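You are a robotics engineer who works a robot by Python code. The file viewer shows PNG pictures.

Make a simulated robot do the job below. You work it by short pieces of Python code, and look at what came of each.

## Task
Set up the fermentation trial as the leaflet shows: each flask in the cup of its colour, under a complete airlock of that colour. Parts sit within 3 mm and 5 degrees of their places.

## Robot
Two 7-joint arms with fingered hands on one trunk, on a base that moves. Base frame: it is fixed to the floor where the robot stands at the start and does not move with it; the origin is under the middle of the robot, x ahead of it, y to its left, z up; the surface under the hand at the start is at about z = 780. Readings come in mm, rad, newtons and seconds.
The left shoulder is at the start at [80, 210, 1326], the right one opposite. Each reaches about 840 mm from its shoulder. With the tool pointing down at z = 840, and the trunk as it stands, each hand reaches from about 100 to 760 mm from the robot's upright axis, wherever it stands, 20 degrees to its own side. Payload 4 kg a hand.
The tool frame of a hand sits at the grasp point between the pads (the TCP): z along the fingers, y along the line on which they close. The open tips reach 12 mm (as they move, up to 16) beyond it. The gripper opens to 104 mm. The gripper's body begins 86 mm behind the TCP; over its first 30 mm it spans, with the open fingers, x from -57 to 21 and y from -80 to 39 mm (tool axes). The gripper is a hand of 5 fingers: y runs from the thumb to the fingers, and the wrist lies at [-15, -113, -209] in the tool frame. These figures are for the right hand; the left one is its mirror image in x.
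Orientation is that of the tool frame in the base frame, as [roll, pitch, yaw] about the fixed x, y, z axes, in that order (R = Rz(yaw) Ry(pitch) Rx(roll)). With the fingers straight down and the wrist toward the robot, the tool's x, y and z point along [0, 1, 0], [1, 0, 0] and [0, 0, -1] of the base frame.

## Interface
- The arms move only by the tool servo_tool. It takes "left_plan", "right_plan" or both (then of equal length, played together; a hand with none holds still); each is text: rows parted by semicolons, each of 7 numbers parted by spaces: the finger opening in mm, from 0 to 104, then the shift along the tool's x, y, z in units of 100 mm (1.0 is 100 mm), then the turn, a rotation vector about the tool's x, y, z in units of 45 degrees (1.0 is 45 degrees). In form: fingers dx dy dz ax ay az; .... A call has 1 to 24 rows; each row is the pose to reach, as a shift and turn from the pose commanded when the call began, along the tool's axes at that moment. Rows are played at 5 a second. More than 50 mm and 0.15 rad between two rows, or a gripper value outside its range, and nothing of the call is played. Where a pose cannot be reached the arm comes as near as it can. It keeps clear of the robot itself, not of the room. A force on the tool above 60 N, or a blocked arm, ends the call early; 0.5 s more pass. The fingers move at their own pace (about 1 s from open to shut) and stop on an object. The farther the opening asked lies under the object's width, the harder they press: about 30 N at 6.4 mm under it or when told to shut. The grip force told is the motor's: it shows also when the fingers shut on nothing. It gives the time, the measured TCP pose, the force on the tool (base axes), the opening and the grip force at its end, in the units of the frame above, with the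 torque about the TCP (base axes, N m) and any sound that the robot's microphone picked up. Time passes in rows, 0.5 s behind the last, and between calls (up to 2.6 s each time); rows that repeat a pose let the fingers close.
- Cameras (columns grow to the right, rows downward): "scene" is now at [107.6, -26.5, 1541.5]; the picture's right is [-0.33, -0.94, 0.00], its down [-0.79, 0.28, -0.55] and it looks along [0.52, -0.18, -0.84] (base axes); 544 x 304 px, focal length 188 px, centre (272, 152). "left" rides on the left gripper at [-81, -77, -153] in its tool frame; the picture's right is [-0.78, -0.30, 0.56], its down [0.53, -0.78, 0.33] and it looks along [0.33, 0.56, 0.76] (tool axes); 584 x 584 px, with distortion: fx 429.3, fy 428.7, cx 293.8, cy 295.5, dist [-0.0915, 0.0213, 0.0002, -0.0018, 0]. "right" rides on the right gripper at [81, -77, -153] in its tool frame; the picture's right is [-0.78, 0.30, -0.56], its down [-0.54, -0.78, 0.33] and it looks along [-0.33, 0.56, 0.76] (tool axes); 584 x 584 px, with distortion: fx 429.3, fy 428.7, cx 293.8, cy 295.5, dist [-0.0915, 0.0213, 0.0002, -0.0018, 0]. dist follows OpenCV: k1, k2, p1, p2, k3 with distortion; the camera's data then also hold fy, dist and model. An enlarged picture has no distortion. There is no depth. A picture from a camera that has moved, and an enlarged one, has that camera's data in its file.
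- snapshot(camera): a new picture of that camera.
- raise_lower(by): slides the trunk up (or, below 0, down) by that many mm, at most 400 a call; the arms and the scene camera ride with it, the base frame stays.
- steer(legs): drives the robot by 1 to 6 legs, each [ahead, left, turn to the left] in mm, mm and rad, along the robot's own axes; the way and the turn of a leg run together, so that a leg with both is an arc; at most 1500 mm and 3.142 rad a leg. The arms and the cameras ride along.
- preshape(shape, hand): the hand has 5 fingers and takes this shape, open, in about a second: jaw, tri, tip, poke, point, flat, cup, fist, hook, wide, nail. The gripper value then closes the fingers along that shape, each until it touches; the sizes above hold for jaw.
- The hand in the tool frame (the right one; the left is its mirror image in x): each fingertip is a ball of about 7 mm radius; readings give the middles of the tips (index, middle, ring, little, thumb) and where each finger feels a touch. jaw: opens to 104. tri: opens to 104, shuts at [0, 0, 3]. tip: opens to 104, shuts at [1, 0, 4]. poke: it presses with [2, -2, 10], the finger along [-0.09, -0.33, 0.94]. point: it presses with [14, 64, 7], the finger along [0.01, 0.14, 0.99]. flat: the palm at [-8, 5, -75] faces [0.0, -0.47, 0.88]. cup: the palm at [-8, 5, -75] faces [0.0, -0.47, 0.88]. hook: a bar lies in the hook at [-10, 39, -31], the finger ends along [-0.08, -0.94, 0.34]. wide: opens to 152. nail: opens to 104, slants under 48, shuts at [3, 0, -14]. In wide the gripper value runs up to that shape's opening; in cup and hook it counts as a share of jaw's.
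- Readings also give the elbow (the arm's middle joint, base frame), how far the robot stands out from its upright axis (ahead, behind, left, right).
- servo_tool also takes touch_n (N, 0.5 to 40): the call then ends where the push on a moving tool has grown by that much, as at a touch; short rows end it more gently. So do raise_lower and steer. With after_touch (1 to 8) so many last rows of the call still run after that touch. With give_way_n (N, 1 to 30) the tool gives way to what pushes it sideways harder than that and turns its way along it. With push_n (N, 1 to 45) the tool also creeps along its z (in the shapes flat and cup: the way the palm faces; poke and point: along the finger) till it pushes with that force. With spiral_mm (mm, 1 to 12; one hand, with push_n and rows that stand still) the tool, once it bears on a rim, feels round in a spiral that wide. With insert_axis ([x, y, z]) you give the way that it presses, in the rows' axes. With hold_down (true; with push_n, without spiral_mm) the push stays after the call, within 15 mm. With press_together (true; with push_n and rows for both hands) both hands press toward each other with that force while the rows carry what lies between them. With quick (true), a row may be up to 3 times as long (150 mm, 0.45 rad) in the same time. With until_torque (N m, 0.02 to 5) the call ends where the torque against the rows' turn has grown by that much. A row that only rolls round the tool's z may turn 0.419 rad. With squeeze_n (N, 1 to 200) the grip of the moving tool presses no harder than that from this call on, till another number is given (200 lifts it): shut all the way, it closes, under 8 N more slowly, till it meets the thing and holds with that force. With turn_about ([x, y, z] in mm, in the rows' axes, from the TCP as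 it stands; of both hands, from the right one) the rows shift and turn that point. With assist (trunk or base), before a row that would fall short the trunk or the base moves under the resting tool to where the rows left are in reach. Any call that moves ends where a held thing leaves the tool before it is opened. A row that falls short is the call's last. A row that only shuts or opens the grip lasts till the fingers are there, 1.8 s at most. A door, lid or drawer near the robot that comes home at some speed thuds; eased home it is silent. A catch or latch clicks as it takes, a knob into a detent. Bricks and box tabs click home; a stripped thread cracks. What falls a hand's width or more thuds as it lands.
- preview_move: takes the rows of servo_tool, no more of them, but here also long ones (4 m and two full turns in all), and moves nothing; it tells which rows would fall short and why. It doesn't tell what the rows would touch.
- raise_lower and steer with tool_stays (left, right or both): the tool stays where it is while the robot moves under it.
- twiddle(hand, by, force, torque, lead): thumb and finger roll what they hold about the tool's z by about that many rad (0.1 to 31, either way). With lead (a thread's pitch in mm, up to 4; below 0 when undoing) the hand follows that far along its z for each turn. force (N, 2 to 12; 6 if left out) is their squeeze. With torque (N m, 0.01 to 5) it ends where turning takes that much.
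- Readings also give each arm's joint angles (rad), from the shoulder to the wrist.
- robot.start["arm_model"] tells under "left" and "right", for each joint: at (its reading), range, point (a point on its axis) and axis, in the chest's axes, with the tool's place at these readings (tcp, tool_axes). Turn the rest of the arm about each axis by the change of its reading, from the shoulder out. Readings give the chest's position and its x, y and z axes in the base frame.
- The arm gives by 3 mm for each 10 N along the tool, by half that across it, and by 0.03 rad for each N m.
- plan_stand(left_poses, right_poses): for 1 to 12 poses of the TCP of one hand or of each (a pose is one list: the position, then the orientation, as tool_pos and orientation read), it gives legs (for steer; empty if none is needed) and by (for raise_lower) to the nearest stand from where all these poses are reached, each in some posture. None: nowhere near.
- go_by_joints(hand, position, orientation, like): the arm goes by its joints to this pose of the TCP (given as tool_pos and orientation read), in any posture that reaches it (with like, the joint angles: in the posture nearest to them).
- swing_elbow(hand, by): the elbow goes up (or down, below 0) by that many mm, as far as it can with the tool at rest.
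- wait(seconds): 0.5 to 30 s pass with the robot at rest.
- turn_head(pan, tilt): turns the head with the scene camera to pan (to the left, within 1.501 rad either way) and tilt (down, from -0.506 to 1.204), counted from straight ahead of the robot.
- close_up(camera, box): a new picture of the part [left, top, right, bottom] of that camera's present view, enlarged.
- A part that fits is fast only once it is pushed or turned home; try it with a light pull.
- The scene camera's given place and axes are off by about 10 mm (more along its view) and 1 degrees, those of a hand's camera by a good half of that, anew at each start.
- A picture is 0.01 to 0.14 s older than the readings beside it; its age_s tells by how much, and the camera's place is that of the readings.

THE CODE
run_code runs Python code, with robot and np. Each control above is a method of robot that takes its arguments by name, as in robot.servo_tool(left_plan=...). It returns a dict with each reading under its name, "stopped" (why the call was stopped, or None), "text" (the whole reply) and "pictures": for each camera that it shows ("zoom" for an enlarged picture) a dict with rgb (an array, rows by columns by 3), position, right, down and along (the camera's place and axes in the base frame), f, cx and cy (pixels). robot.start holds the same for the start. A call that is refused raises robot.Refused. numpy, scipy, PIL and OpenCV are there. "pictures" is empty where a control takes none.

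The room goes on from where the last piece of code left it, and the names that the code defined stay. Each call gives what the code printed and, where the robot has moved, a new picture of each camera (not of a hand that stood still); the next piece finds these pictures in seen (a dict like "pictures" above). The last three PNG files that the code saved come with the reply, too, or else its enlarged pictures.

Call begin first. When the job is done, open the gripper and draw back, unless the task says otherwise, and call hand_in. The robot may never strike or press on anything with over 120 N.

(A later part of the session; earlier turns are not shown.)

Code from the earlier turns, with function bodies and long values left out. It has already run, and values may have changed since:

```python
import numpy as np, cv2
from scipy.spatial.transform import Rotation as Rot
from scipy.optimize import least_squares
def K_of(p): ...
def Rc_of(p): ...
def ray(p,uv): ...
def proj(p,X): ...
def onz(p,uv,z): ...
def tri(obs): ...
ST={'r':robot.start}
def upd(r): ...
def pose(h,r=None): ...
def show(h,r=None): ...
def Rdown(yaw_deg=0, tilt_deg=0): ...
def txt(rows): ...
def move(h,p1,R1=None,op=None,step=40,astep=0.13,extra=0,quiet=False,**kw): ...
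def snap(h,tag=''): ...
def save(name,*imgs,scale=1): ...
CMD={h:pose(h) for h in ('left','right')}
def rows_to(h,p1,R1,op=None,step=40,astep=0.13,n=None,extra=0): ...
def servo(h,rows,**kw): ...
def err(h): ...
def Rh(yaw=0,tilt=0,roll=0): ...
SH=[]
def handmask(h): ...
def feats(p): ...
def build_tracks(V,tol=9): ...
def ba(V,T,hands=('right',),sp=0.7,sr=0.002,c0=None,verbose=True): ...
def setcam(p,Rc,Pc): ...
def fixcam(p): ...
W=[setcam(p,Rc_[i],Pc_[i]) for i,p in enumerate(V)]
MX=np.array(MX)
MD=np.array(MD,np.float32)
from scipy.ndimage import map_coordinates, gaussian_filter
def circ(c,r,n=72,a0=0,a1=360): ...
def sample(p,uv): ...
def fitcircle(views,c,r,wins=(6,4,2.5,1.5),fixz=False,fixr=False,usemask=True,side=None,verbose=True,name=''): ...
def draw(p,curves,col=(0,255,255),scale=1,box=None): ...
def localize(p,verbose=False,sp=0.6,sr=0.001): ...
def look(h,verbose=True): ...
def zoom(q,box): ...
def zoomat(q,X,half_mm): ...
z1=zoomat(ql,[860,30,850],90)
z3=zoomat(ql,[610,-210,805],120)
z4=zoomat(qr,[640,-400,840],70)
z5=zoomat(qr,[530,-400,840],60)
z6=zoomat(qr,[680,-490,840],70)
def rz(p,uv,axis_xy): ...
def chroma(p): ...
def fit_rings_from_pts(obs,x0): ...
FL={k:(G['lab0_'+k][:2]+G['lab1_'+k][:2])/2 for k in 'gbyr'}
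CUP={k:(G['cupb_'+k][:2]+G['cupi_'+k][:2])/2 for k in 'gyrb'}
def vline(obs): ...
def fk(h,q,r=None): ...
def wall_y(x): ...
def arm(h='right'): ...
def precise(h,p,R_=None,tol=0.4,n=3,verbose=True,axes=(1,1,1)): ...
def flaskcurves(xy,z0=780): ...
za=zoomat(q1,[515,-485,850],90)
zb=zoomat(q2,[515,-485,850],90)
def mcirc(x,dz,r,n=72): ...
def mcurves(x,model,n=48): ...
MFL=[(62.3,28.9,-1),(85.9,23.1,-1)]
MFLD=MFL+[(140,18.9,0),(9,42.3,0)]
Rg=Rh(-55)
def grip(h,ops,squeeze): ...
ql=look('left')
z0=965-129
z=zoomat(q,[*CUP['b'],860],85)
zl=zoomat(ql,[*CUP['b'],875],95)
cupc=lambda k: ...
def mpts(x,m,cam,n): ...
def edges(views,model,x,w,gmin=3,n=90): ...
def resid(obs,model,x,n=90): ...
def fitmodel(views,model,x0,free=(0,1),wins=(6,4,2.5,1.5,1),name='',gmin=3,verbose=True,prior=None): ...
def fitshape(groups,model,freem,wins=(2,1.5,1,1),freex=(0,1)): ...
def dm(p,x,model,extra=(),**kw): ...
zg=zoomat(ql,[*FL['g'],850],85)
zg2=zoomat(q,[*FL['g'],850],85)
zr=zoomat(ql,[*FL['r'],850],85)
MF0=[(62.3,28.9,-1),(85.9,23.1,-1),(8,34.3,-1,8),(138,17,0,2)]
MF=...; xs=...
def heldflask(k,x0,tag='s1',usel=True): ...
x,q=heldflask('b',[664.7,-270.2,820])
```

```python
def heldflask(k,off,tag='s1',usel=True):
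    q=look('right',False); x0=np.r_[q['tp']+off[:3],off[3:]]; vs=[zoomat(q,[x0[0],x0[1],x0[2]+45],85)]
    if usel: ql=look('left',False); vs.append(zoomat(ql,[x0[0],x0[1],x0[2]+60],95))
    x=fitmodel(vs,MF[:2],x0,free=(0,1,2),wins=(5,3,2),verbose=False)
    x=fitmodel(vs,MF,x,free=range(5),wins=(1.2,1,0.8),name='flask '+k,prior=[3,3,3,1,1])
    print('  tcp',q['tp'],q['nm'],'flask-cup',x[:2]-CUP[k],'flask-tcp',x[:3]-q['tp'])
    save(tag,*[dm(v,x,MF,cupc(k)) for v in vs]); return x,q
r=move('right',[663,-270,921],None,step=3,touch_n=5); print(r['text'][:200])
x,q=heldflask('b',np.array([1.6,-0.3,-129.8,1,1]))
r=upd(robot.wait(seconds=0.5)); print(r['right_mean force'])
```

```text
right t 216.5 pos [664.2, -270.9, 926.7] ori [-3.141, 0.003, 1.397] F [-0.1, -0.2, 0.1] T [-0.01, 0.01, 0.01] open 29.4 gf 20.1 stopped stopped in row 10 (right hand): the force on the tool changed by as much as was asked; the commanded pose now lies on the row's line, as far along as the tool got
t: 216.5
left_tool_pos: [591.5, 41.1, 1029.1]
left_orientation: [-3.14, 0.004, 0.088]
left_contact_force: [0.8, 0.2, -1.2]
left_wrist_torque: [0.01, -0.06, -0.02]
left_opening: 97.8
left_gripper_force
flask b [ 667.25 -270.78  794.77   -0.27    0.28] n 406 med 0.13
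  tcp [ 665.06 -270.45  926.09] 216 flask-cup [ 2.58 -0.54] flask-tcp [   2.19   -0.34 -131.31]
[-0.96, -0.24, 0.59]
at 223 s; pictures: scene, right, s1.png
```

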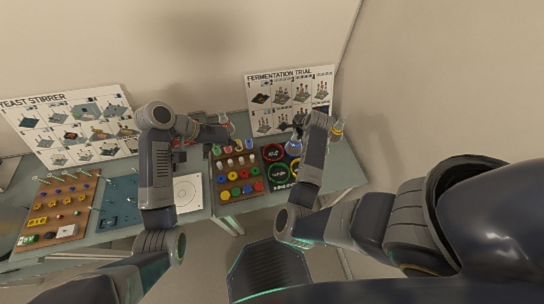

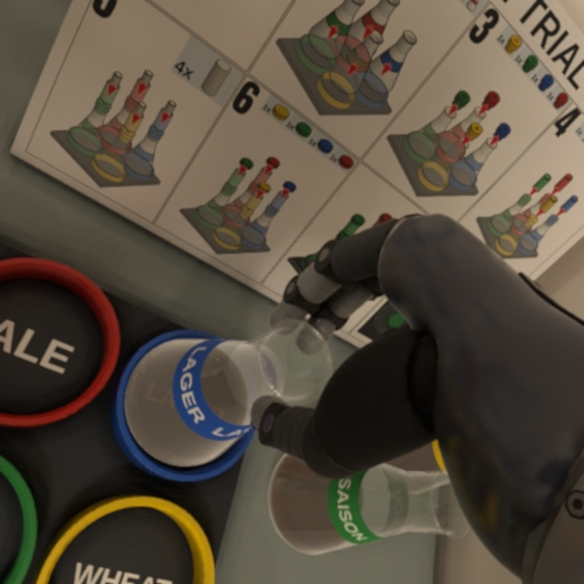

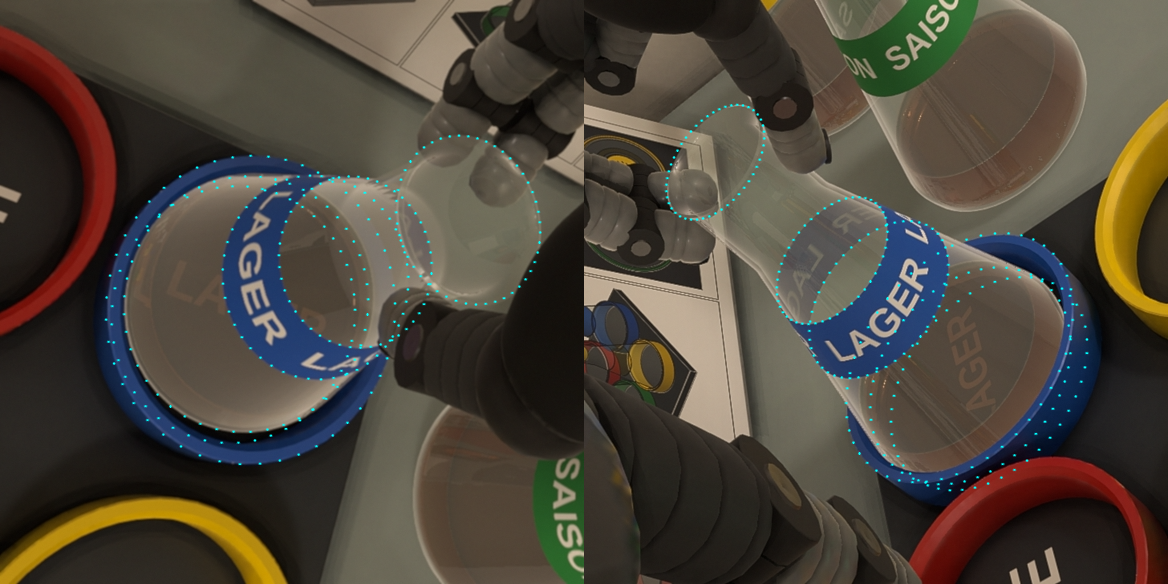

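```python
ql=look('left'); q=look('right')
grp=[]
for k in 'rgyb':
    vs=[zoomat(ql,[*CUP[k],805],58)]
    if k in 'ryb': vs.append(zoomat(q,[*CUP[k],805],58))
    grp.append((vs+[W[i] for i in (1,2,3,8,9,10,13)],[*CUP[k],795]))
MC0=[(20,49,1),(0,49,-1),(0,44,1),(17,44,-1)]
for p in W: p['mask']=handmask(p['h'])
MC,xs=fitshape([(v,x) for v,x in grp[:3]]+[([z3]+[W[i] for i in (1,3,4,5,8,10,13)],grp[3][1])],MC0,[(0,0),(0,1),(1,1),(2,1),(3,0),(3,1)],wins=(2,1.5,1,1))
save('s1',dm(grp[0][0][0],xs[0],MC),dm(grp[2][0][0],xs[2],MC),dm(grp[2][0][1],xs[2],MC))
save('s2',dm(grp[3][0][0],xs[3],MC),dm(grp[3][0][1],xs[3],MC))
```

```text
loc left 178 med 0.23 d [ 0.75  0.32 -0.91  0.16 -0.27  0.53] tp [ 592.15   41.42 1028.19]
loc right 235 med 0.37 d [ 0.78  0.48 -0.63 -0.04  0.01  0.17] tp [ 664.88 -270.32  926.07]
[[19.83, 49.26, 1.0], [0.0, 48.74, -1.0], [0.0, 43.69, 1.0], [17.61, 43.41, -1.0]] [array([ 671.08, -166.41,  795.  ]), array([ 561.28, -159.95,  795.  ]), array([ 554.97, -263.8 ,  795.  ]), array([ 664.92, -270.33,  795.  ])] med 0.19892226499987353
at 229 s; pictures: s1.png, s2.png
```

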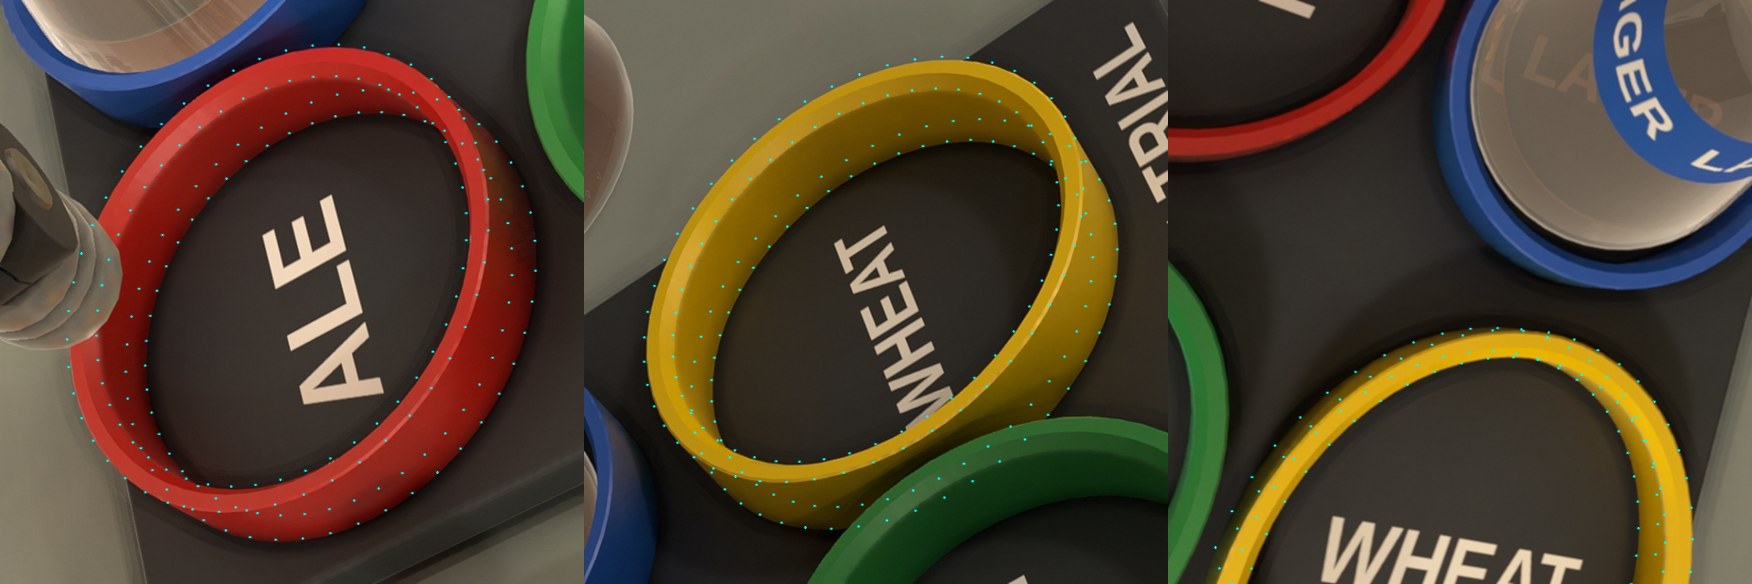

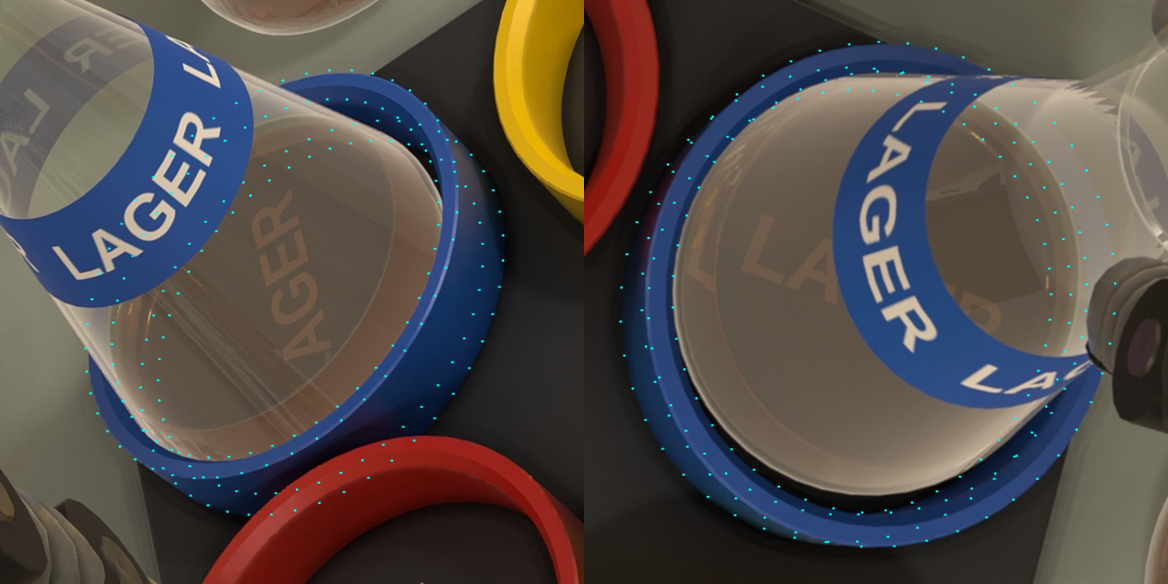

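```python
MXall,MDall=MX.copy(),MD.copy()
israck=(MXall[:,0]<725)&(MXall[:,0]>460)&(MXall[:,1]<-100)&(MXall[:,1]>-330)&(abs(MXall[:,2]-795.5)<1.5)
isleaf=(MXall[:,0]>770)&(MXall[:,1]<-90)&(MXall[:,2]>783)&~((MXall[:,0]<790)&(MXall[:,2]>830))
print(israck.sum(),isleaf.sum(),(~israck&~isleaf).sum())
oth=MXall[~israck&~isleaf]; print(np.unique((oth//50*50).astype(int),axis=0,return_counts=True))
def matches(q,sel,rad=6):
    from scipy.spatial import cKDTree
    p=q['raw']; X=MXall[sel]; D=MDall[sel]; c=(X-q['position'])@Rc_of(q)
    vis=np.where((c[:,2]>50)&(np.abs(c[:,0]/c[:,2])<0.8)&(np.abs(c[:,1]/c[:,2])<0.8))[0]; ii=[];jj=[]
    if len(vis)<3: return X[:0],p['kp'][:0]
    kd=cKDTree(proj(q,X[vis]))
    for i,l in enumerate(kd.query_ball_point(p['kp'],rad)):
        if l:
            d=np.linalg.norm(D[vis[l]]-p['ds'][i],axis=1); k=np.argmin(d)
            if d[k]<230: ii.append(i); jj.append(vis[l[k]])
    return X[jj],p['kp'][ii]
RC=np.array([613,-215.])
def rackT(y,X):
    X=np.array(X,float); c,s=np.cos(y[2]/100),np.sin(y[2]/100); o=X.copy(); d=X[...,:2]-RC
    o[...,0]=RC[0]+c*d[...,0]-s*d[...,1]+y[0]; o[...,1]=RC[1]+s*d[...,0]+c*d[...,1]+y[1]; return o
def rackshift(qs):
    M=[matches(q,israck) for q in qs]
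    f=lambda y: np.concatenate([(proj(q,rackT(y,X))-uv).ravel() for q,(X,uv) in zip(qs,M) if len(X)])
    s=least_squares(f,np.zeros(3),loss='cauchy',f_scale=0.4); print('rack shift',s.x,'n',len(s.fun)//2,'med',np.median(abs(s.fun)).round(2)); return s.x
MX,MD=MXall[~israck],MDall[~israck]
a=localize(ql['raw'],True); b=localize(q['raw'],True); rackshift([a]); rackshift([b])
for p in [s for s in SH if s['h']=='left'][-5:]: rackshift([localize(p,True)])
```

```text
1656 3117 534
(array([[ 450,  -50,  750],
       [ 500, -400,  800],
       [ 500, -400,  850],
       [ 500, -200,  800],
       [ 550, -400,  750],
       [ 550, -100,  800],
       [ 550,  -50,  800],
       [ 600, -400,  800],
       [ 600, -400,  850],
       [ 600, -100,  750],
       [ 600,   50,  800],
       [ 600,  150,  800],
       [ 650, -500,  850],
       [ 650, -300,  750],
       [ 650, -250,  750],
       [ 650, -200,  750],
       [ 650, -100,  750],
       [ 650,  -50,  750],
       [ 650,   50,  800],
       [ 700, -350,  750],
       [ 700, -100,  800],
       [ 700, -100,  850],
       [ 700,  -50,  850],
       [ 700,   50,  850],
       [ 750, -500,  750],
       [ 750, -150,  750],
       [ 800,    0,  800],
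       [ 800,  150,  800],
       [ 800,  200,  800],
       [ 800,  250,  800],
       [ 850,    0,  800],
       [ 850,    0,  850],
       [ 900,  150,  800]]), array([  3,   5,  60,   3,   8,   9,  20,  13, 119,   3,  12,   9,   3,   6,   3,   4,   3,   3,   3,   3,   3,  11,   3,   3,   5,   3,   8,   4,
        20,   3,  64, 112,   3]))
loc left 102 med 0.26 d [ 0.68  0.18 -0.74  0.24 -0.15  0.66] tp [ 592.08   41.28 1028.36]
loc right 223 med 0.36 d [ 0.78  0.47 -0.61 -0.03  0.04  0.19] tp [ 664.88 -270.33  926.09]
rack shift [-0.03 -0.16  0.11] n 76 med 0.09
rack shift [-0.08 -0.01 -0.01] n 12 med 0.37
loc left 103 med 0.25 d [-1.33  0.29 -0.33  0.13  0.7  -0.15] tp [ 598.37   30.69 1020.17]
rack shift [ 0.01 -0.13  0.03] n 99 med 0.1
loc left 114 med 0.3 d [ 0.8   0.44 -0.93  0.01 -0.17  0.43] tp [ 591.9    39.84 1027.77]
rack shift [ 0.01 -0.02  0.02] n 91 med 0.09
loc left 118 med 0.3 d [ 0.67  0.22 -0.75  0.17 -0.13  0.62] tp [ 592.27   41.22 1028.25]
rack shift [-0.03 -0.23  0.07] n 76 med 0.09
loc left 117 med 0.27 d [ 0.84  0.21 -0.84  0.15 -0.13  0.57] tp [ 592.34   41.31 1028.26]
rack shift [ 0.05 -0.14  0.1 ] n 83 med 0.09
loc left 102 med 0.26 d [ 0.68  0.18 -0.74  0.24 -0.15  0.66] tp [ 592.08   41.28 1028.36]
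rack shift [-0.03 -0.16  0.11] n 76 med 0.09
at 229 s; pictures: none, as the robot has not moved
```

```python
for k,xx in zip('rgyb',xs): CUP[k]=xx[:2].copy()
CUP['b']=CUP['r']+CUP['y']-CUP['g']; print(CUP)
keep=isleaf|israck|((MXall[:,1]>140)); MX,MD=MXall[keep],MDall[keep]
MF1=[MF[0],MF[1],MF[3]]
print(CMD['right'][0])
move('right',[662.3,-270.2,927.5],Rh(-10),step=1.5,extra=1)
x,q=heldflask('b',np.array([1.9,-0.3,-131,0.5,0.5]))
```

```text
{'g': array([ 561.28, -159.95]), 'y': array([ 554.97, -263.8 ]), 'r': array([ 671.08, -166.41]), 'b': array([ 664.78, -270.27])}
[ 664.2 -270.9  926.7]
right t 231.9 pos [662.8, -270.2, 926.0] ori [-3.141, 0.003, 1.397] F [-0.5, 0.3, -1.9] T [-0.02, -0.02, 0.0] open 29.5 gf 19.8 stopped None
flask b [ 665.14 -269.07  795.65    0.38    0.31] n 392 med 0.19
  tcp [ 663.75 -269.27  926.16] 220 flask-cup [0.36 1.2 ] flask-tcp [   1.4     0.2  -130.51]
at 236 s; pictures: scene, s1.png
```

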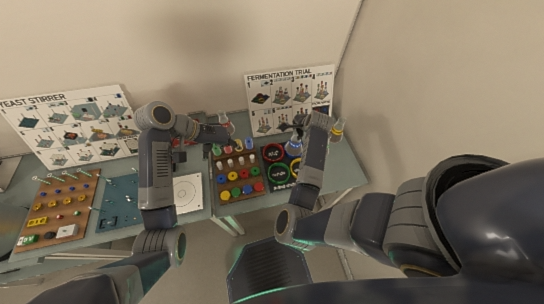

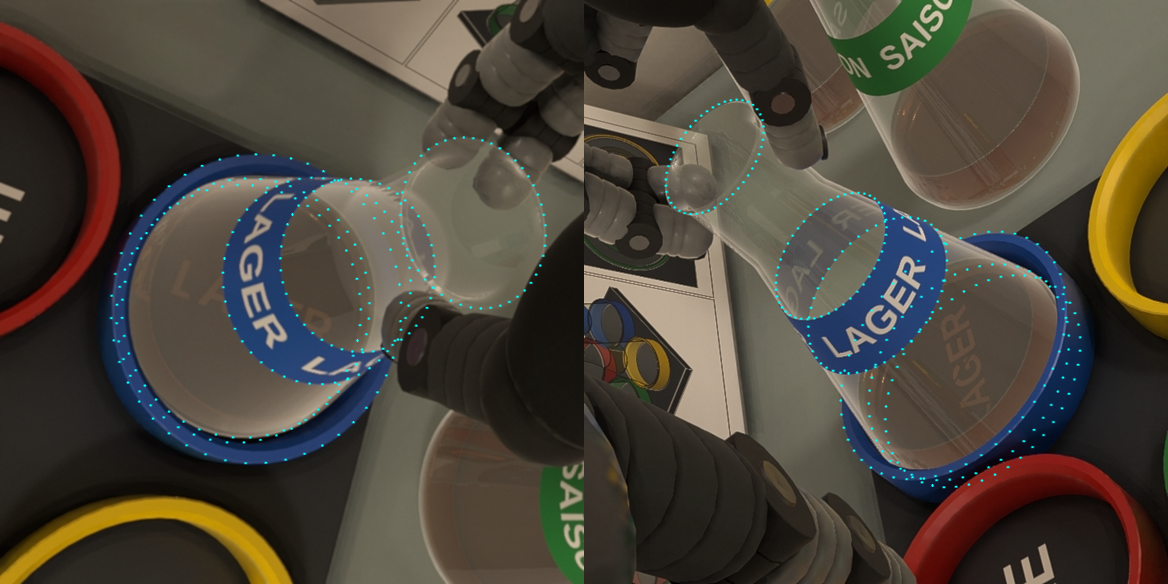

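```python
move('right',[662.3,-270.8,925.8],None,step=1,extra=2); print(ST['r']['right_mean force'])
r=servo('right',[[o,0,0,0,0,0,0] for o in (30,36,44,55,68,68)]); show('right')
move('right',[662.3,-270.8,985],None,step=15,extra=1)
def standflask(k,xy,z0=795,tag='s1',usel=True,user=True):
    vs=[]
    if user: q=look('right',False); vs.append(zoomat(q,[*xy,z0+70],85))
    if usel: ql=look('left',False); vs.append(zoomat(ql,[*xy,z0+70],90))
    x=fitmodel(vs,MF[:2],[*xy,z0],free=(0,1),wins=(5,3,2),verbose=False)
    x=fitmodel(vs,MF1,x,free=(0,1),wins=(1.2,1),name='standing '+k)
    x5=fitmodel(vs,MF1,x,free=range(5),wins=(1.2,1),name='   free',prior=[3,3,3,2,2])
    print('   minus cup',x[:2]-CUP[k]); save(tag,*[dm(v,x,MF) for v in vs]); return x
x=standflask('b',CUP['b']); PL={'b':x[:2]}
```

```text
right t 238.5 pos [663.1, -270.6, 925.9] ori [3.14, 0.003, 1.399] F [0.2, 0.8, 1.1] T [-0.01, 0.0, -0.02] open 29.7 gf 20.1 stopped None
[-0.54, 0.73, 0.59]
right t 241.3 pos [662.6, -271.0, 923.0] ori [-3.141, 0.003, 1.397] F [0.1, 1.1, -0.4] T [0.0, 0.0, 0.06] open 65.6 gf 0.0 stopped None
right t 242.9 pos [661.7, -270.1, 983.2] ori [3.14, 0.003, 1.399] F [0.0, -0.4, 0.0] T [-0.02, 0.01, 0.0] open 65.7 gf 0.1 stopped None
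standing b [ 664.96 -270.25  795.      0.      0.  ] n 353 med 0.11
   free [ 664.87 -270.21  794.78    0.13    0.15] n 358 med 0.11
   minus cup [0.18 0.02]
at 247 s; pictures: scene, right, s1.png
```

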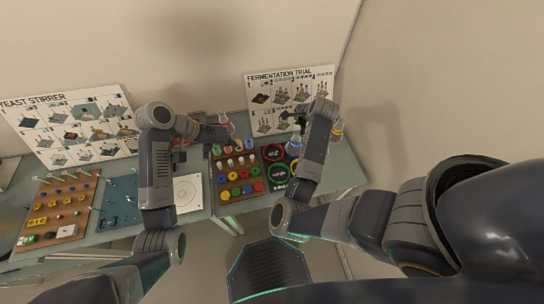

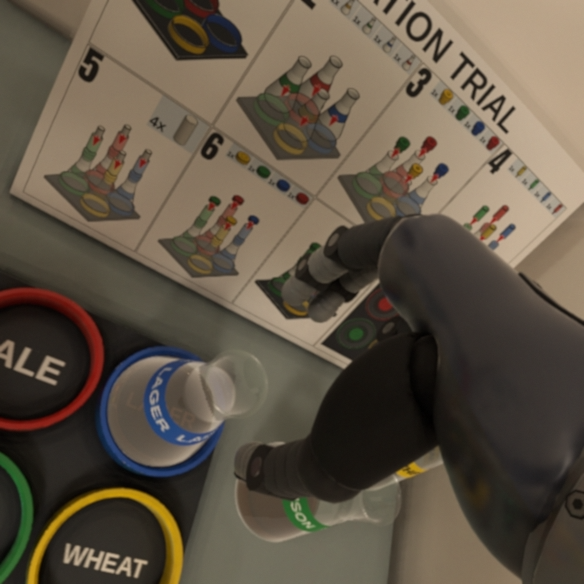

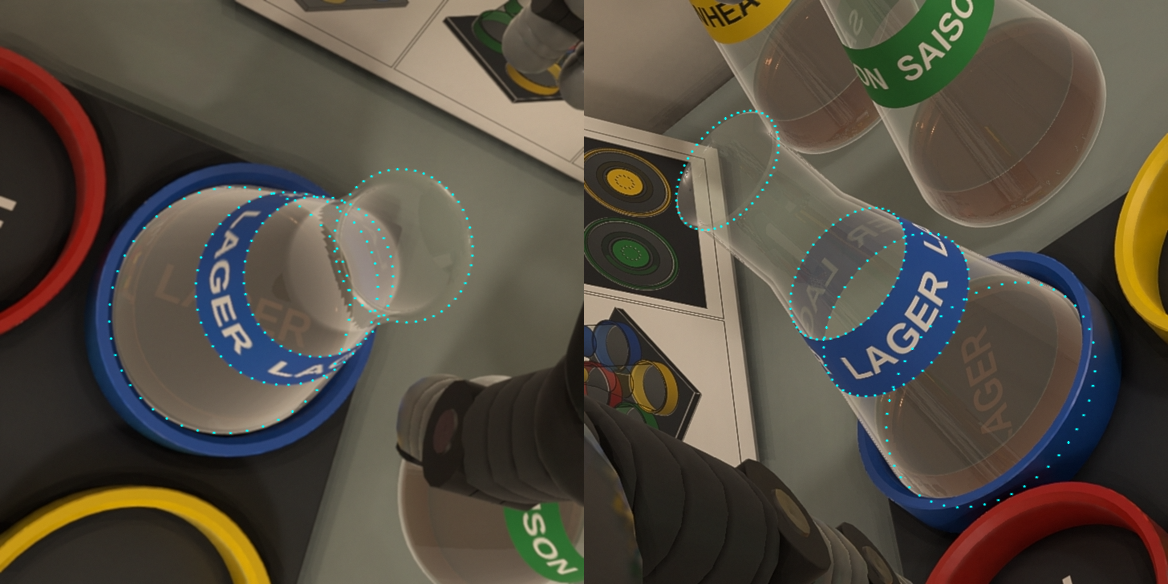

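```python
move('left',[540,260,1130],Rh(-50)); arm('left')
move('right',[640,-200,1090],Rh(10)); arm()
def resync():
    for h in CMD: CMD[h]=pose(h)
r=upd(robot.steer(legs=[[50,0,0]])); print(r['stopped'],r['robot x, y, heading'])
r=upd(robot.raise_lower(by=-90)); print(r['stopped']); resync(); show('right'); show('left')
q=look('right')
def prev(h,p,R_): 
    t=robot.preview_move(**{h+'_plan':txt(rows_to(h,p,R_,n=4))})['text']; print(t.split('\n')[0] if 'every row' in t else t); return 'every row' in t
prev('right',[*FL['r'],909],Rh(20)); prev('right',[*FL['r'],1030],Rh(20))
```

```text
left t 251.4 pos [540.1, 259.4, 1130.3] ori [3.141, 0.001, 0.697] F [-0.2, 0.8, 0.3] T [0.0, 0.0, 0.0] open 97.8 gf 0.1 stopped None
left q [0.827, 0.553, -0.401, 1.941, 0.96, -2.018, -0.7] elbow [ 300.  320. 1101.] wrist [ 478.  356. 1341.] wall gap of joint centres 770 stands out [603.0, 270.0, 406.0, 334.0] chest z 1365.9
right t 253.4 pos [639.2, -199.6, 1089.4] ori [3.139, 0.003, 1.748] F [0.1, 0.3, 0.1] T [0.0, 0.01, 0.02] open 65.7 gf 0.2 stopped None
right q [-0.71, 0.688, 1.045, 1.862, -0.246, -1.637, -0.668] elbow [ 337.  -77. 1128.] wrist [ 527. -234. 1299.] wall gap of joint centres 342 stands out [583.0, 270.0, 406.0, 300.0] chest z 1366.1
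None [180.2, -3.2, -0.0]
None
right t 257.1 pos [689.4, -200.6, 999.0] ori [3.139, 0.002, 1.747] F [-0.3, -0.2, -0.9] T [0.0, 0.0, 0.0] open 65.7 gf 0.0 stopped None
left t 257.1 pos [591.0, 259.0, 1042.3] ori [3.139, 0.001, 0.697] F [0.6, -1.8, 1.1] T [-0.06, 0.01, 0.01] open 97.8 gf 0.0 stopped None
loc right 141 med 0.27 d [ 0.32  0.35  0.83 -0.6   0.08  0.33] tp [ 689.72 -200.25  999.83]
every row is in reach
every row is in reach
at 259 s; pictures: scene, right, left
```

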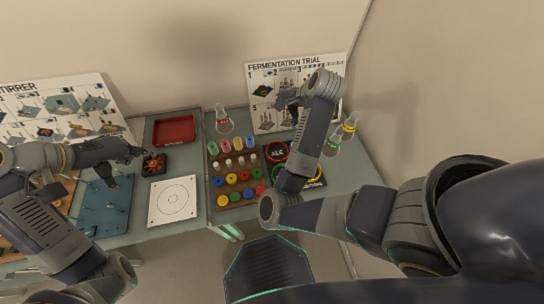

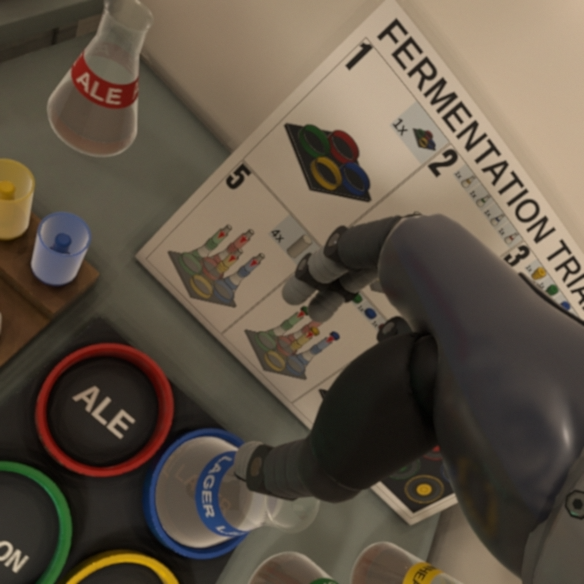

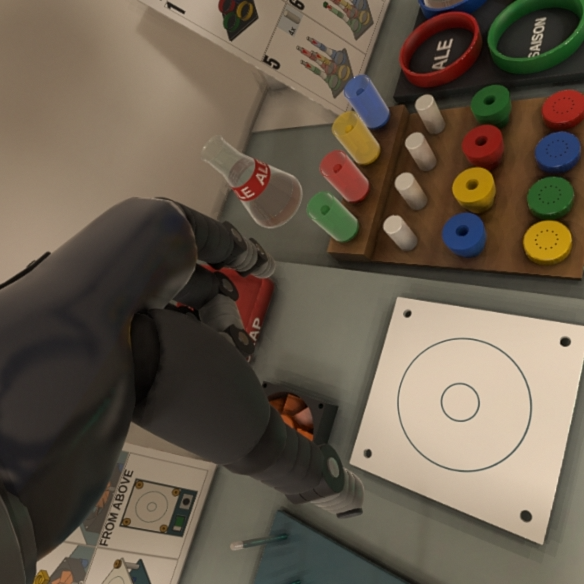

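```python
Rg=Rh(18)
move('right',[760,-30,1000],Rg,op=70); arm()
move('right',[*FL['r'],985],Rg,step=25); arm()
move('right',[*FL['r'],947],Rg,step=15,extra=1); arm()
def ownflask(k,tag='s1'):
    q=look('right',False); z=zoomat(q,[*FL[k],870],75)
    x=fitmodel([z],MF[:2],[*FL[k],780],wins=(6,4,2),verbose=False); x=fitmodel([z],MF1,x,wins=(1.5,1),name='flask '+k)
    print('  tcp',q['tp'],q['nm'],'flask-tcp',x[:2]-q['tp'][:2],'moved',x[:2]-FL[k]); save(tag,dm(z,x,MF)); return x,q
x,q=ownflask('r')
```

```text
right t 262.8 pos [757.5, -28.5, 999.3] ori [-3.139, 0.002, 1.881] F [-0.4, -0.3, 0.4] T [0.03, 0.0, -0.02] open 67.6 gf 0.0 stopped None
right q [-0.864, 0.866, 0.867, 1.461, -0.435, -1.41, -0.398] elbow [ 390.  -32. 1072.] wrist [ 652.  -77. 1212.] wall gap of joint centres 353 stands out [652.0, 270.0, 406.0, 300.0] chest z 1276.3
right t 264.8 pos [881.1, 27.2, 984.8] ori [-3.137, 0.002, 1.881] F [-0.1, 0.3, 0.3] T [-0.02, -0.02, -0.02] open 67.6 gf 0.1 stopped None
right q [-0.572, 1.175, 0.742, 0.66, -0.562, -1.051, -0.194] elbow [ 479.  -51. 1147.] wrist [ 775.  -21. 1196.] wall gap of joint centres 353 stands out [775.0, 270.0, 406.0, 298.0] chest z 1276.3
right t 266.2 pos [880.4, 27.4, 946.2] ori [-3.139, 0.002, 1.881] F [0.7, -0.6, 0.5] T [-0.04, 0.04, 0.01] open 67.6 gf 0.1 stopped None
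right q [-0.552, 1.129, 0.738, 0.595, -0.548, -0.955, -0.18] elbow [ 478.  -59. 1134.] wrist [ 776.  -22. 1155.] wall gap of joint centres 353 stands out [775.0, 270.0, 406.0, 297.0] chest z 1275.3
flask r [879.53  24.4  780.     0.     0.  ] n 179 med 0.17
  tcp [880.4  27.4 946.2] 0 flask-tcp [-0.87 -3.  ] moved [-0.55 -1.26]
at 268 s; pictures: scene, right, s1.png
```

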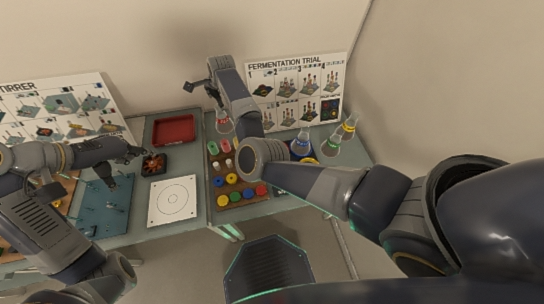

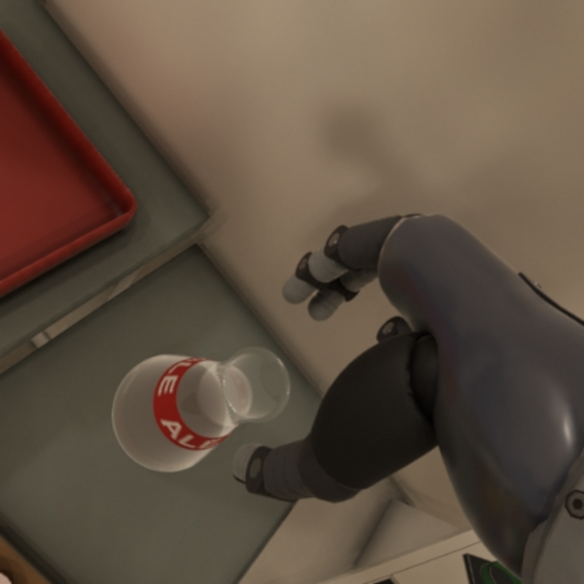

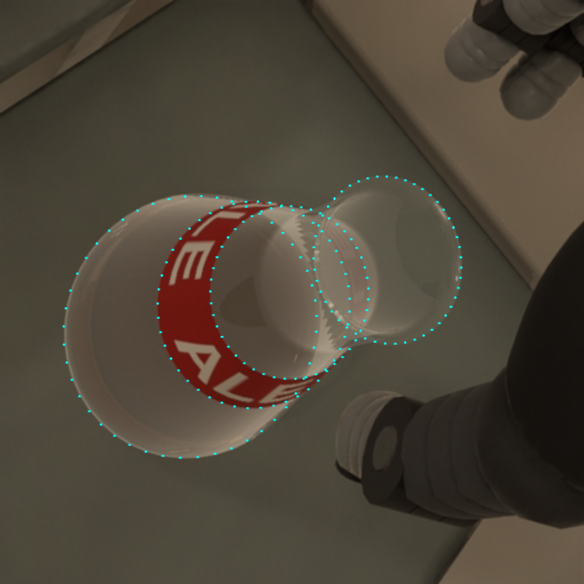

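```python
def takeflask(k,x,q,Rg):
    tgt=x[:2]-1.7*Rg[:2,1]; c=CMD['right'][0][:2]+0.6*(tgt-q['tp'][:2])+0.4*(tgt-CMD['right'][0][:2])
    r=move('right',[*c,909.5],Rg,step=10,extra=1,touch_n=4)
    if r['stopped']: return False
    x,q=ownflask(k)
    if np.linalg.norm(x[:2]-1.7*Rg[:2,1]-q['tp'][:2])>3.5: print('off'); return False
    r=grip('right',[55,45,38,32,20,0,0],20)
    if not 26<r['right_opening']<36: return False
    move('right',[*c,925],Rg,step=5,extra=3); print(ST['r']['right_mean force']); return True
ok=takeflask('r',x,q,Rg)
if ok:
    move('right',[872,25,1030],Rg,step=20); arm()
```

```text
right t 272.5 pos [878.1, 23.5, 908.8] ori [-3.139, 0.002, 1.881] F [-0.2, -0.6, -1.4] T [-0.02, 0.02, -0.03] open 67.6 gf 0.0 stopped None
flask r [879.03  25.6  780.     0.     0.  ] n 157 med 0.19
  tcp [878.1  23.5 908.8] 0 flask-tcp [0.93 2.1 ] moved [-1.04 -0.06]
right t 277.6 pos [877.9, 23.7, 908.6] ori [-3.139, 0.002, 1.881] F [-0.3, 0.7, 0.0] T [0.01, -0.01, 0.02] open 32.2 gf 13.5 stopped None
[[7.4, 24.0, 3.8], [-9.4, 21.8, 3.5], [-24.3, -7.4, -64.7], [-36.5, -6.4, -68.8], [0.1, -20.7, 2.1]] [('right_touch', [[7.1, 19.6, 4.6], [-5.5, 18.7, 3.0], None, None, [2.1, -15.9, 1.6]])]
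right t 279.5 pos [877.9, 23.7, 924.4] ori [-3.139, 0.002, 1.881] F [0.3, 0.4, -2.0] T [-0.01, 0.03, -0.03] open 28.7 gf 20.1 stopped None
[-0.31, -0.07, -1.9]
right t 281.4 pos [872.3, 27.7, 1029.8] ori [-3.137, 0.002, 1.881] F [-0.6, 0.5, -1.7] T [0.0, -0.01, 0.02] open 28.4 gf 20.3 stopped None
right q [-0.614, 1.222, 0.759, 0.763, -0.592, -1.166, -0.22] elbow [ 478.  -38. 1159.] wrist [ 767.  -21. 1241.] wall gap of joint centres 354 stands out [756.0, 270.0, 406.0, 299.0] chest z 1275.7
at 282 s; pictures: scene, right, s1.png
```

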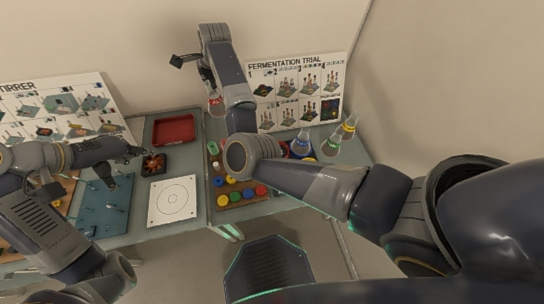

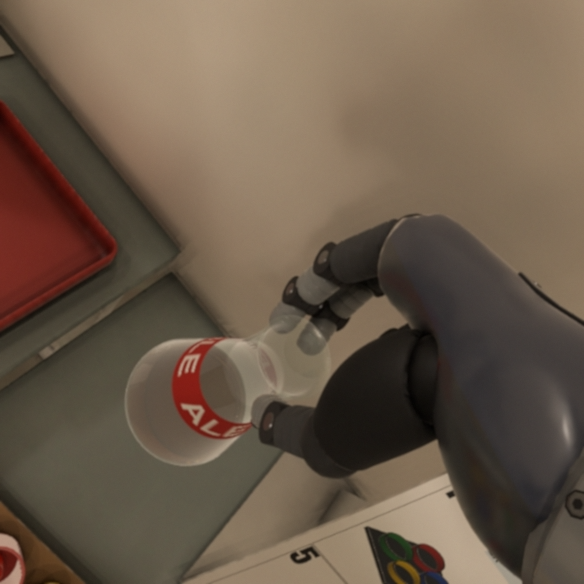

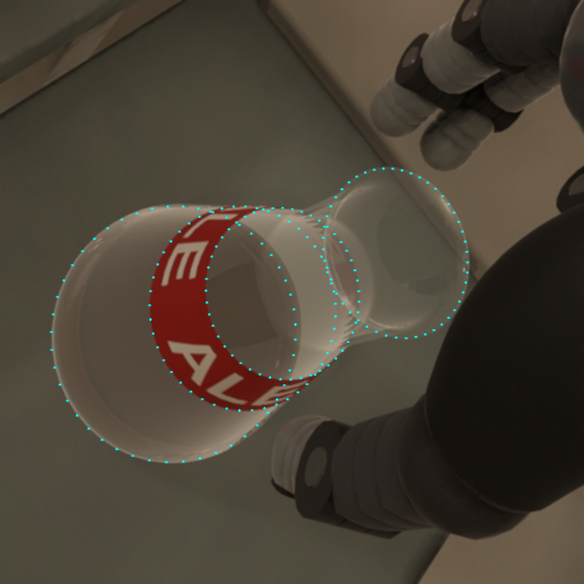

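```python
move('right',[750,0,1030],Rh(10),step=20,astep=0.06)
r=upd(robot.raise_lower(by=90)); resync(); show('right')
move('right',[680,-130,1050],Rh(-5),step=20,astep=0.06); arm()
Rg=Rh(-5)
move('right',[CUP['r'][0]-1.8,CUP['r'][1],1030],Rg,step=15)
move('right',[CUP['r'][0]-1.8,CUP['r'][1],960],Rg,step=15,extra=1); arm()
move('left',[590,130,1030],Rh(-80),extra=1); arm('left')
x,q=heldflask('r',np.array([1.8,0,-130.5,0,0]))
```

```text
right t 285.6 pos [752.5, -0.9, 1029.8] ori [-3.137, -0.002, 1.742] F [-0.3, -0.6, -2.3] T [-0.01, 0.01, 0.01] open 28.4 gf 19.9 stopped None
right t 287.5 pos [749.8, -0.8, 1119.9] ori [-3.137, 0.0, 1.742] F [-0.7, -0.3, -1.9] T [0.01, 0.05, -0.04] open 28.4 gf 19.5 stopped None
right t 290.7 pos [680.9, -130.6, 1048.8] ori [3.141, 0.001, 1.486] F [-0.2, -0.3, -3.6] T [-0.03, 0.02, -0.03] open 29.3 gf 20.0 stopped None
right q [-1.059, 0.538, 1.059, 1.84, -0.457, -1.415, -0.108] elbow [ 316.  -73. 1104.] wrist [ 566. -134. 1260.] wall gap of joint centres 354 stands out [562.0, 270.0, 406.0, 298.0] chest z 1366.3
right t 292.1 pos [671.1, -168.0, 1028.2] ori [-3.14, 0.001, 1.486] F [-0.2, 0.5, -2.1] T [-0.02, -0.01, 0.0] open 29.6 gf 19.4 stopped None
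right t 293.9 pos [670.8, -167.3, 959.3] ori [-3.14, 0.001, 1.486] F [-0.2, 0.4, -1.6] T [0.01, 0.01, 0.0] open 29.6 gf 20.3 stopped None
right q [-1.147, 0.265, 1.203, 1.733, -0.239, -1.176, -0.028] elbow [ 271. -137. 1075.] wrist [ 555. -173. 1168.] wall gap of joint centres 353 stands out [552.0, 270.0, 406.0, 295.0] chest z 1366.2
left t 295.7 pos [590.8, 128.4, 1032.0] ori [-3.139, -0.001, 0.174] F [-0.3, 0.0, -0.2] T [0.05, -0.01, 0.0] open 97.8 gf 0.1 stopped None
left q [0.717, 0.412, -0.77, 1.775, 0.934, -1.766, -1.018] elbow [ 331.  291. 1085.] wrist [ 583.  243. 1242.] wall gap of joint centres 708 stands out [552.0, 270.0, 350.0, 295.0] chest z 1365.9
flask r [ 675.15 -166.61  827.53   -0.49    0.12] n 383 med 0.26
  tcp [ 670.34 -168.07  960.27] 185 flask-cup [ 4.06 -0.2 ] flask-tcp [   4.81    1.46 -132.74]
at 299 s; pictures: scene, right, left, s1.png
```

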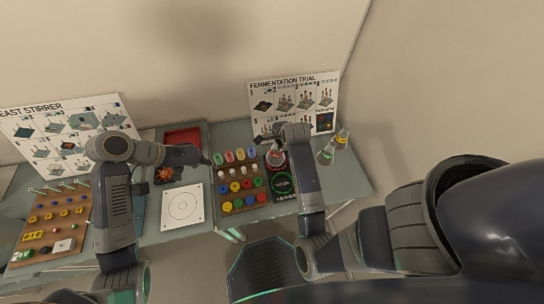

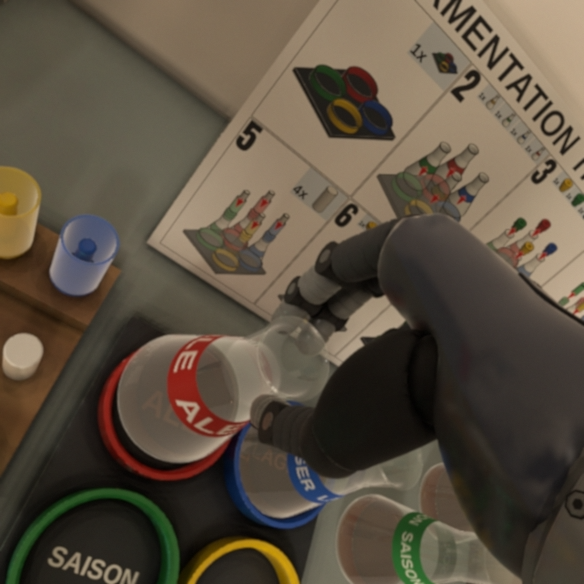

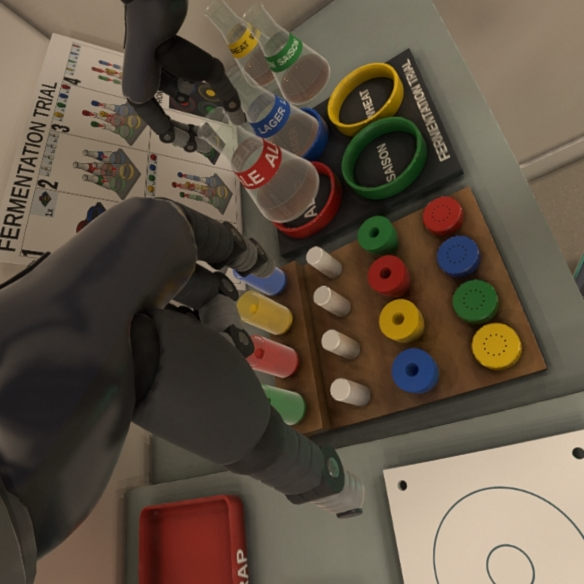

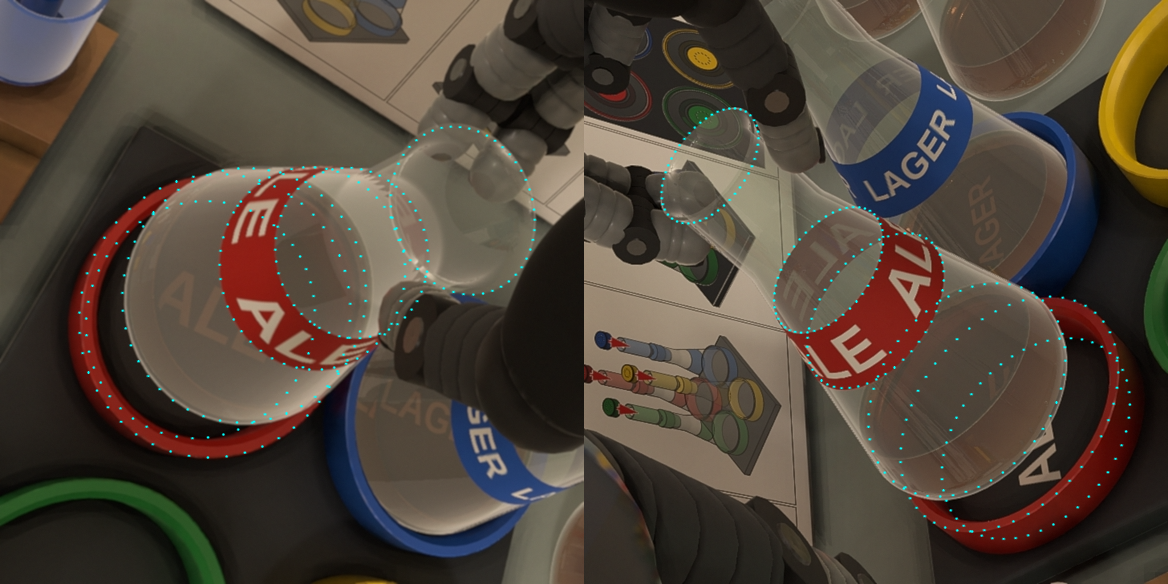

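```python
print(ST['r']['right_touch'])
off=np.r_[x[:3]-q['tp'],x[3:]]
def nudge(d,R_=None,**kw): return move('right',CMD['right'][0]+np.array(d,float),R_,**kw)
nudge([*(CUP['r']-x[:2]),-8],step=4,extra=1)
x,q=heldflask('r',off)
if np.linalg.norm(x[:2]-CUP['r'])<2.5:
    r=nudge([*(0.5*(CUP['r']-x[:2])),795-x[2]-4],step=3,touch_n=4)
    off=np.r_[x[:3]-q['tp'],x[3:]]
    x,q=heldflask('r',off,'s2'); r=upd(robot.wait(seconds=0.5)); print(r['right_mean force'])
```

```text
[[7.8, 20.2, 4.1], [-6.0, 18.0, 3.4], None, None, [2.3, -16.3, 2.0]]
right t 302.5 pos [666.9, -167.7, 951.5] ori [3.141, 0.001, 1.486] F [-0.4, -0.7, -1.8] T [-0.01, -0.02, -0.02] open 28.5 gf 20.1 stopped None
flask r [ 670.72 -166.87  821.78   -1.69   -0.29] n 412 med 0.19
  tcp [ 667.67 -167.17  951.98] 197 flask-cup [-0.36 -0.46] flask-tcp [   3.05    0.3  -130.2 ]
right t 310.4 pos [667.5, -167.1, 925.6] ori [3.141, 0.001, 1.486] F [0.4, -0.2, -0.1] T [0.0, -0.02, 0.0] open 28.9 gf 20.1 stopped stopped in row 11 (right hand): the force on the tool changed by as much as was asked; the commanded pose now lies on the row's line, as far along as the tool got
flask r [ 670.95 -164.79  794.65   -0.14    0.27] n 370 med 0.13
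  tcp [ 666.95 -166.96  925.86] 172 flask-cup [-0.14  1.62] flask-tcp [   4.      2.17 -131.21]
[0.39, -0.76, -0.84]
at 315 s; pictures: scene, right, s1.png, s2.png
```

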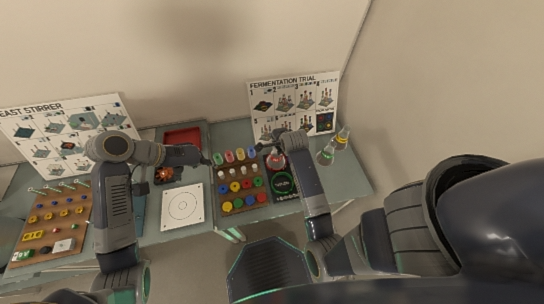

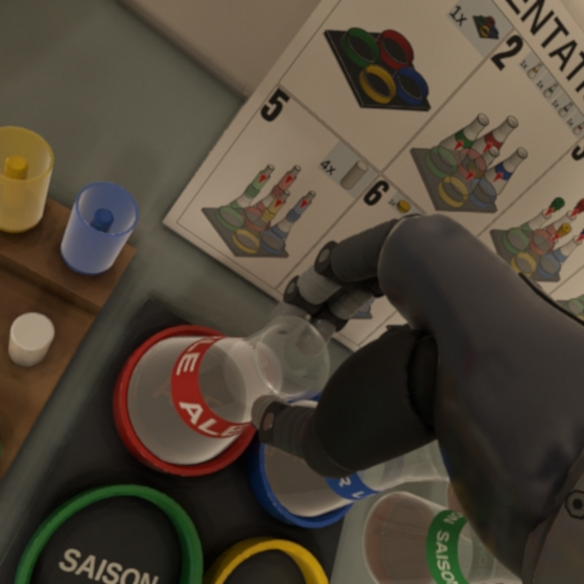

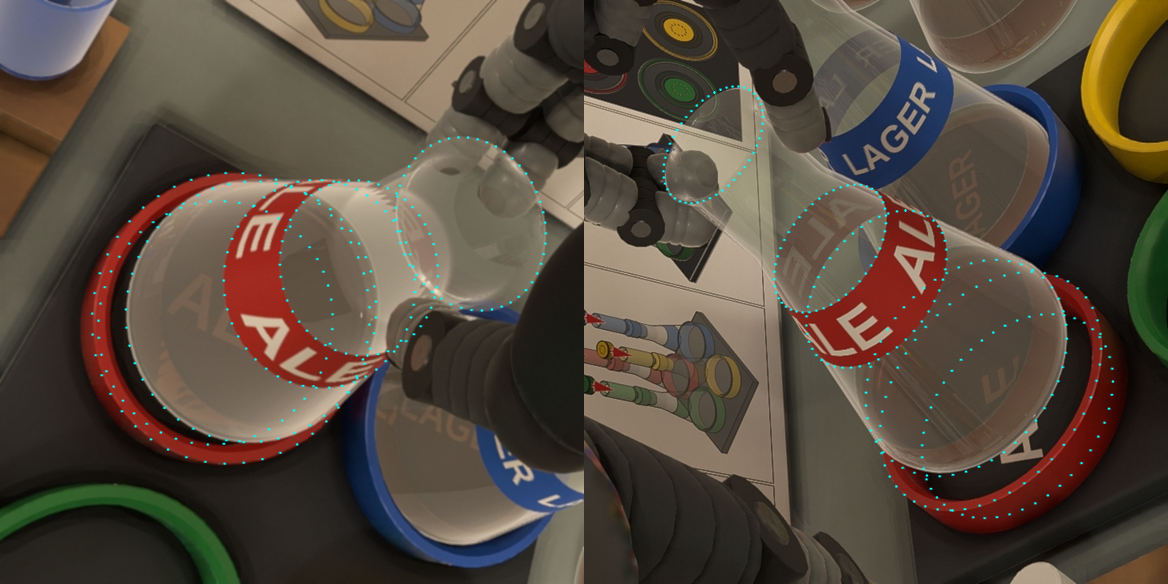

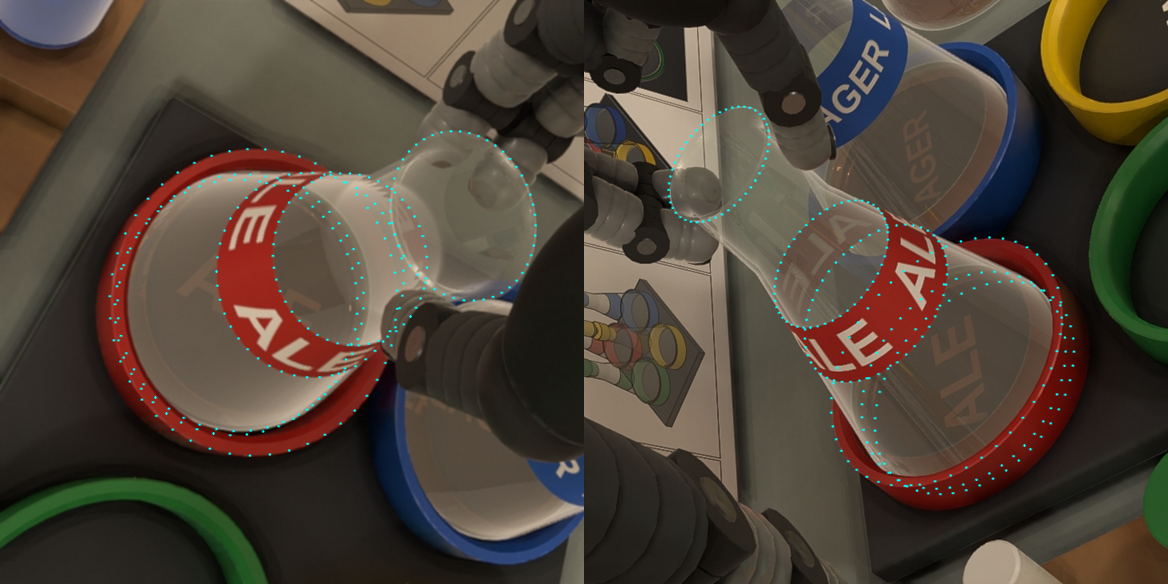

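```python
def center_flask(k,x,q,n=3,tol=0.9):
    for i in range(n):
        e=CUP[k]-x[:2]
        if np.linalg.norm(e)<tol: break
        off=np.r_[x[:3]-q['tp'],x[3:]]
        nudge([*(0.9*e),0],step=1,extra=1); x,q=heldflask(k,off)
    return x,q
def release_flask(k,x):
    if x[2]>795.3: nudge([0,0,795-x[2]-0.5],step=1,extra=1)
    r=servo('right',[[o,0,0,0,0,0,0] for o in (30,36,44,55,68,68)]); show('right')
    nudge([0,0,60],step=15,extra=1)
    x=standflask(k,CUP[k]); PL[k]=x[:2]
x,q=center_flask('r',x,q); release_flask('r',x)
```

```text
right t 317.5 pos [666.6, -168.6, 925.4] ori [-3.14, 0.001, 1.488] F [-1.0, 0.9, -1.7] T [0.01, -0.01, 0.01] open 28.5 gf 19.8 stopped None
flask r [ 670.27 -165.09  794.5     0.18    1.01] n 370 med 0.16
  tcp [ 666.92 -168.94  925.2 ] 188 flask-cup [-0.81  1.32] flask-tcp [   3.35    3.86 -130.7 ]
right t 322.2 pos [668.5, -167.8, 925.5] ori [-3.14, 0.001, 1.488] F [-0.6, 0.3, -1.4] T [0.01, 0.0, -0.01] open 28.5 gf 20.2 stopped None
flask r [ 671.55 -166.08  794.73    0.01    0.29] n 394 med 0.11
  tcp [ 669.4  -167.61  924.51] 175 flask-cup [0.46 0.33] flask-tcp [   2.15    1.53 -129.77]
right t 328.7 pos [667.6, -169.9, 925.5] ori [3.141, 0.001, 1.486] F [0.3, 0.5, -0.5] T [-0.01, 0.01, 0.03] open 66.9 gf 0.1 stopped None
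right t 330.9 pos [668.7, -167.9, 984.2] ori [-3.14, 0.001, 1.486] F [0.3, 0.1, -0.4] T [-0.03, 0.01, -0.02] open 66.9 gf 0.1 stopped None
standing r [ 671.74 -165.55  795.      0.      0.  ] n 354 med 0.2
   free [ 671.56 -165.61  794.69    0.01    0.29] n 363 med 0.11
   minus cup [0.66 0.87]
at 334 s; pictures: scene, right, s1.png
```

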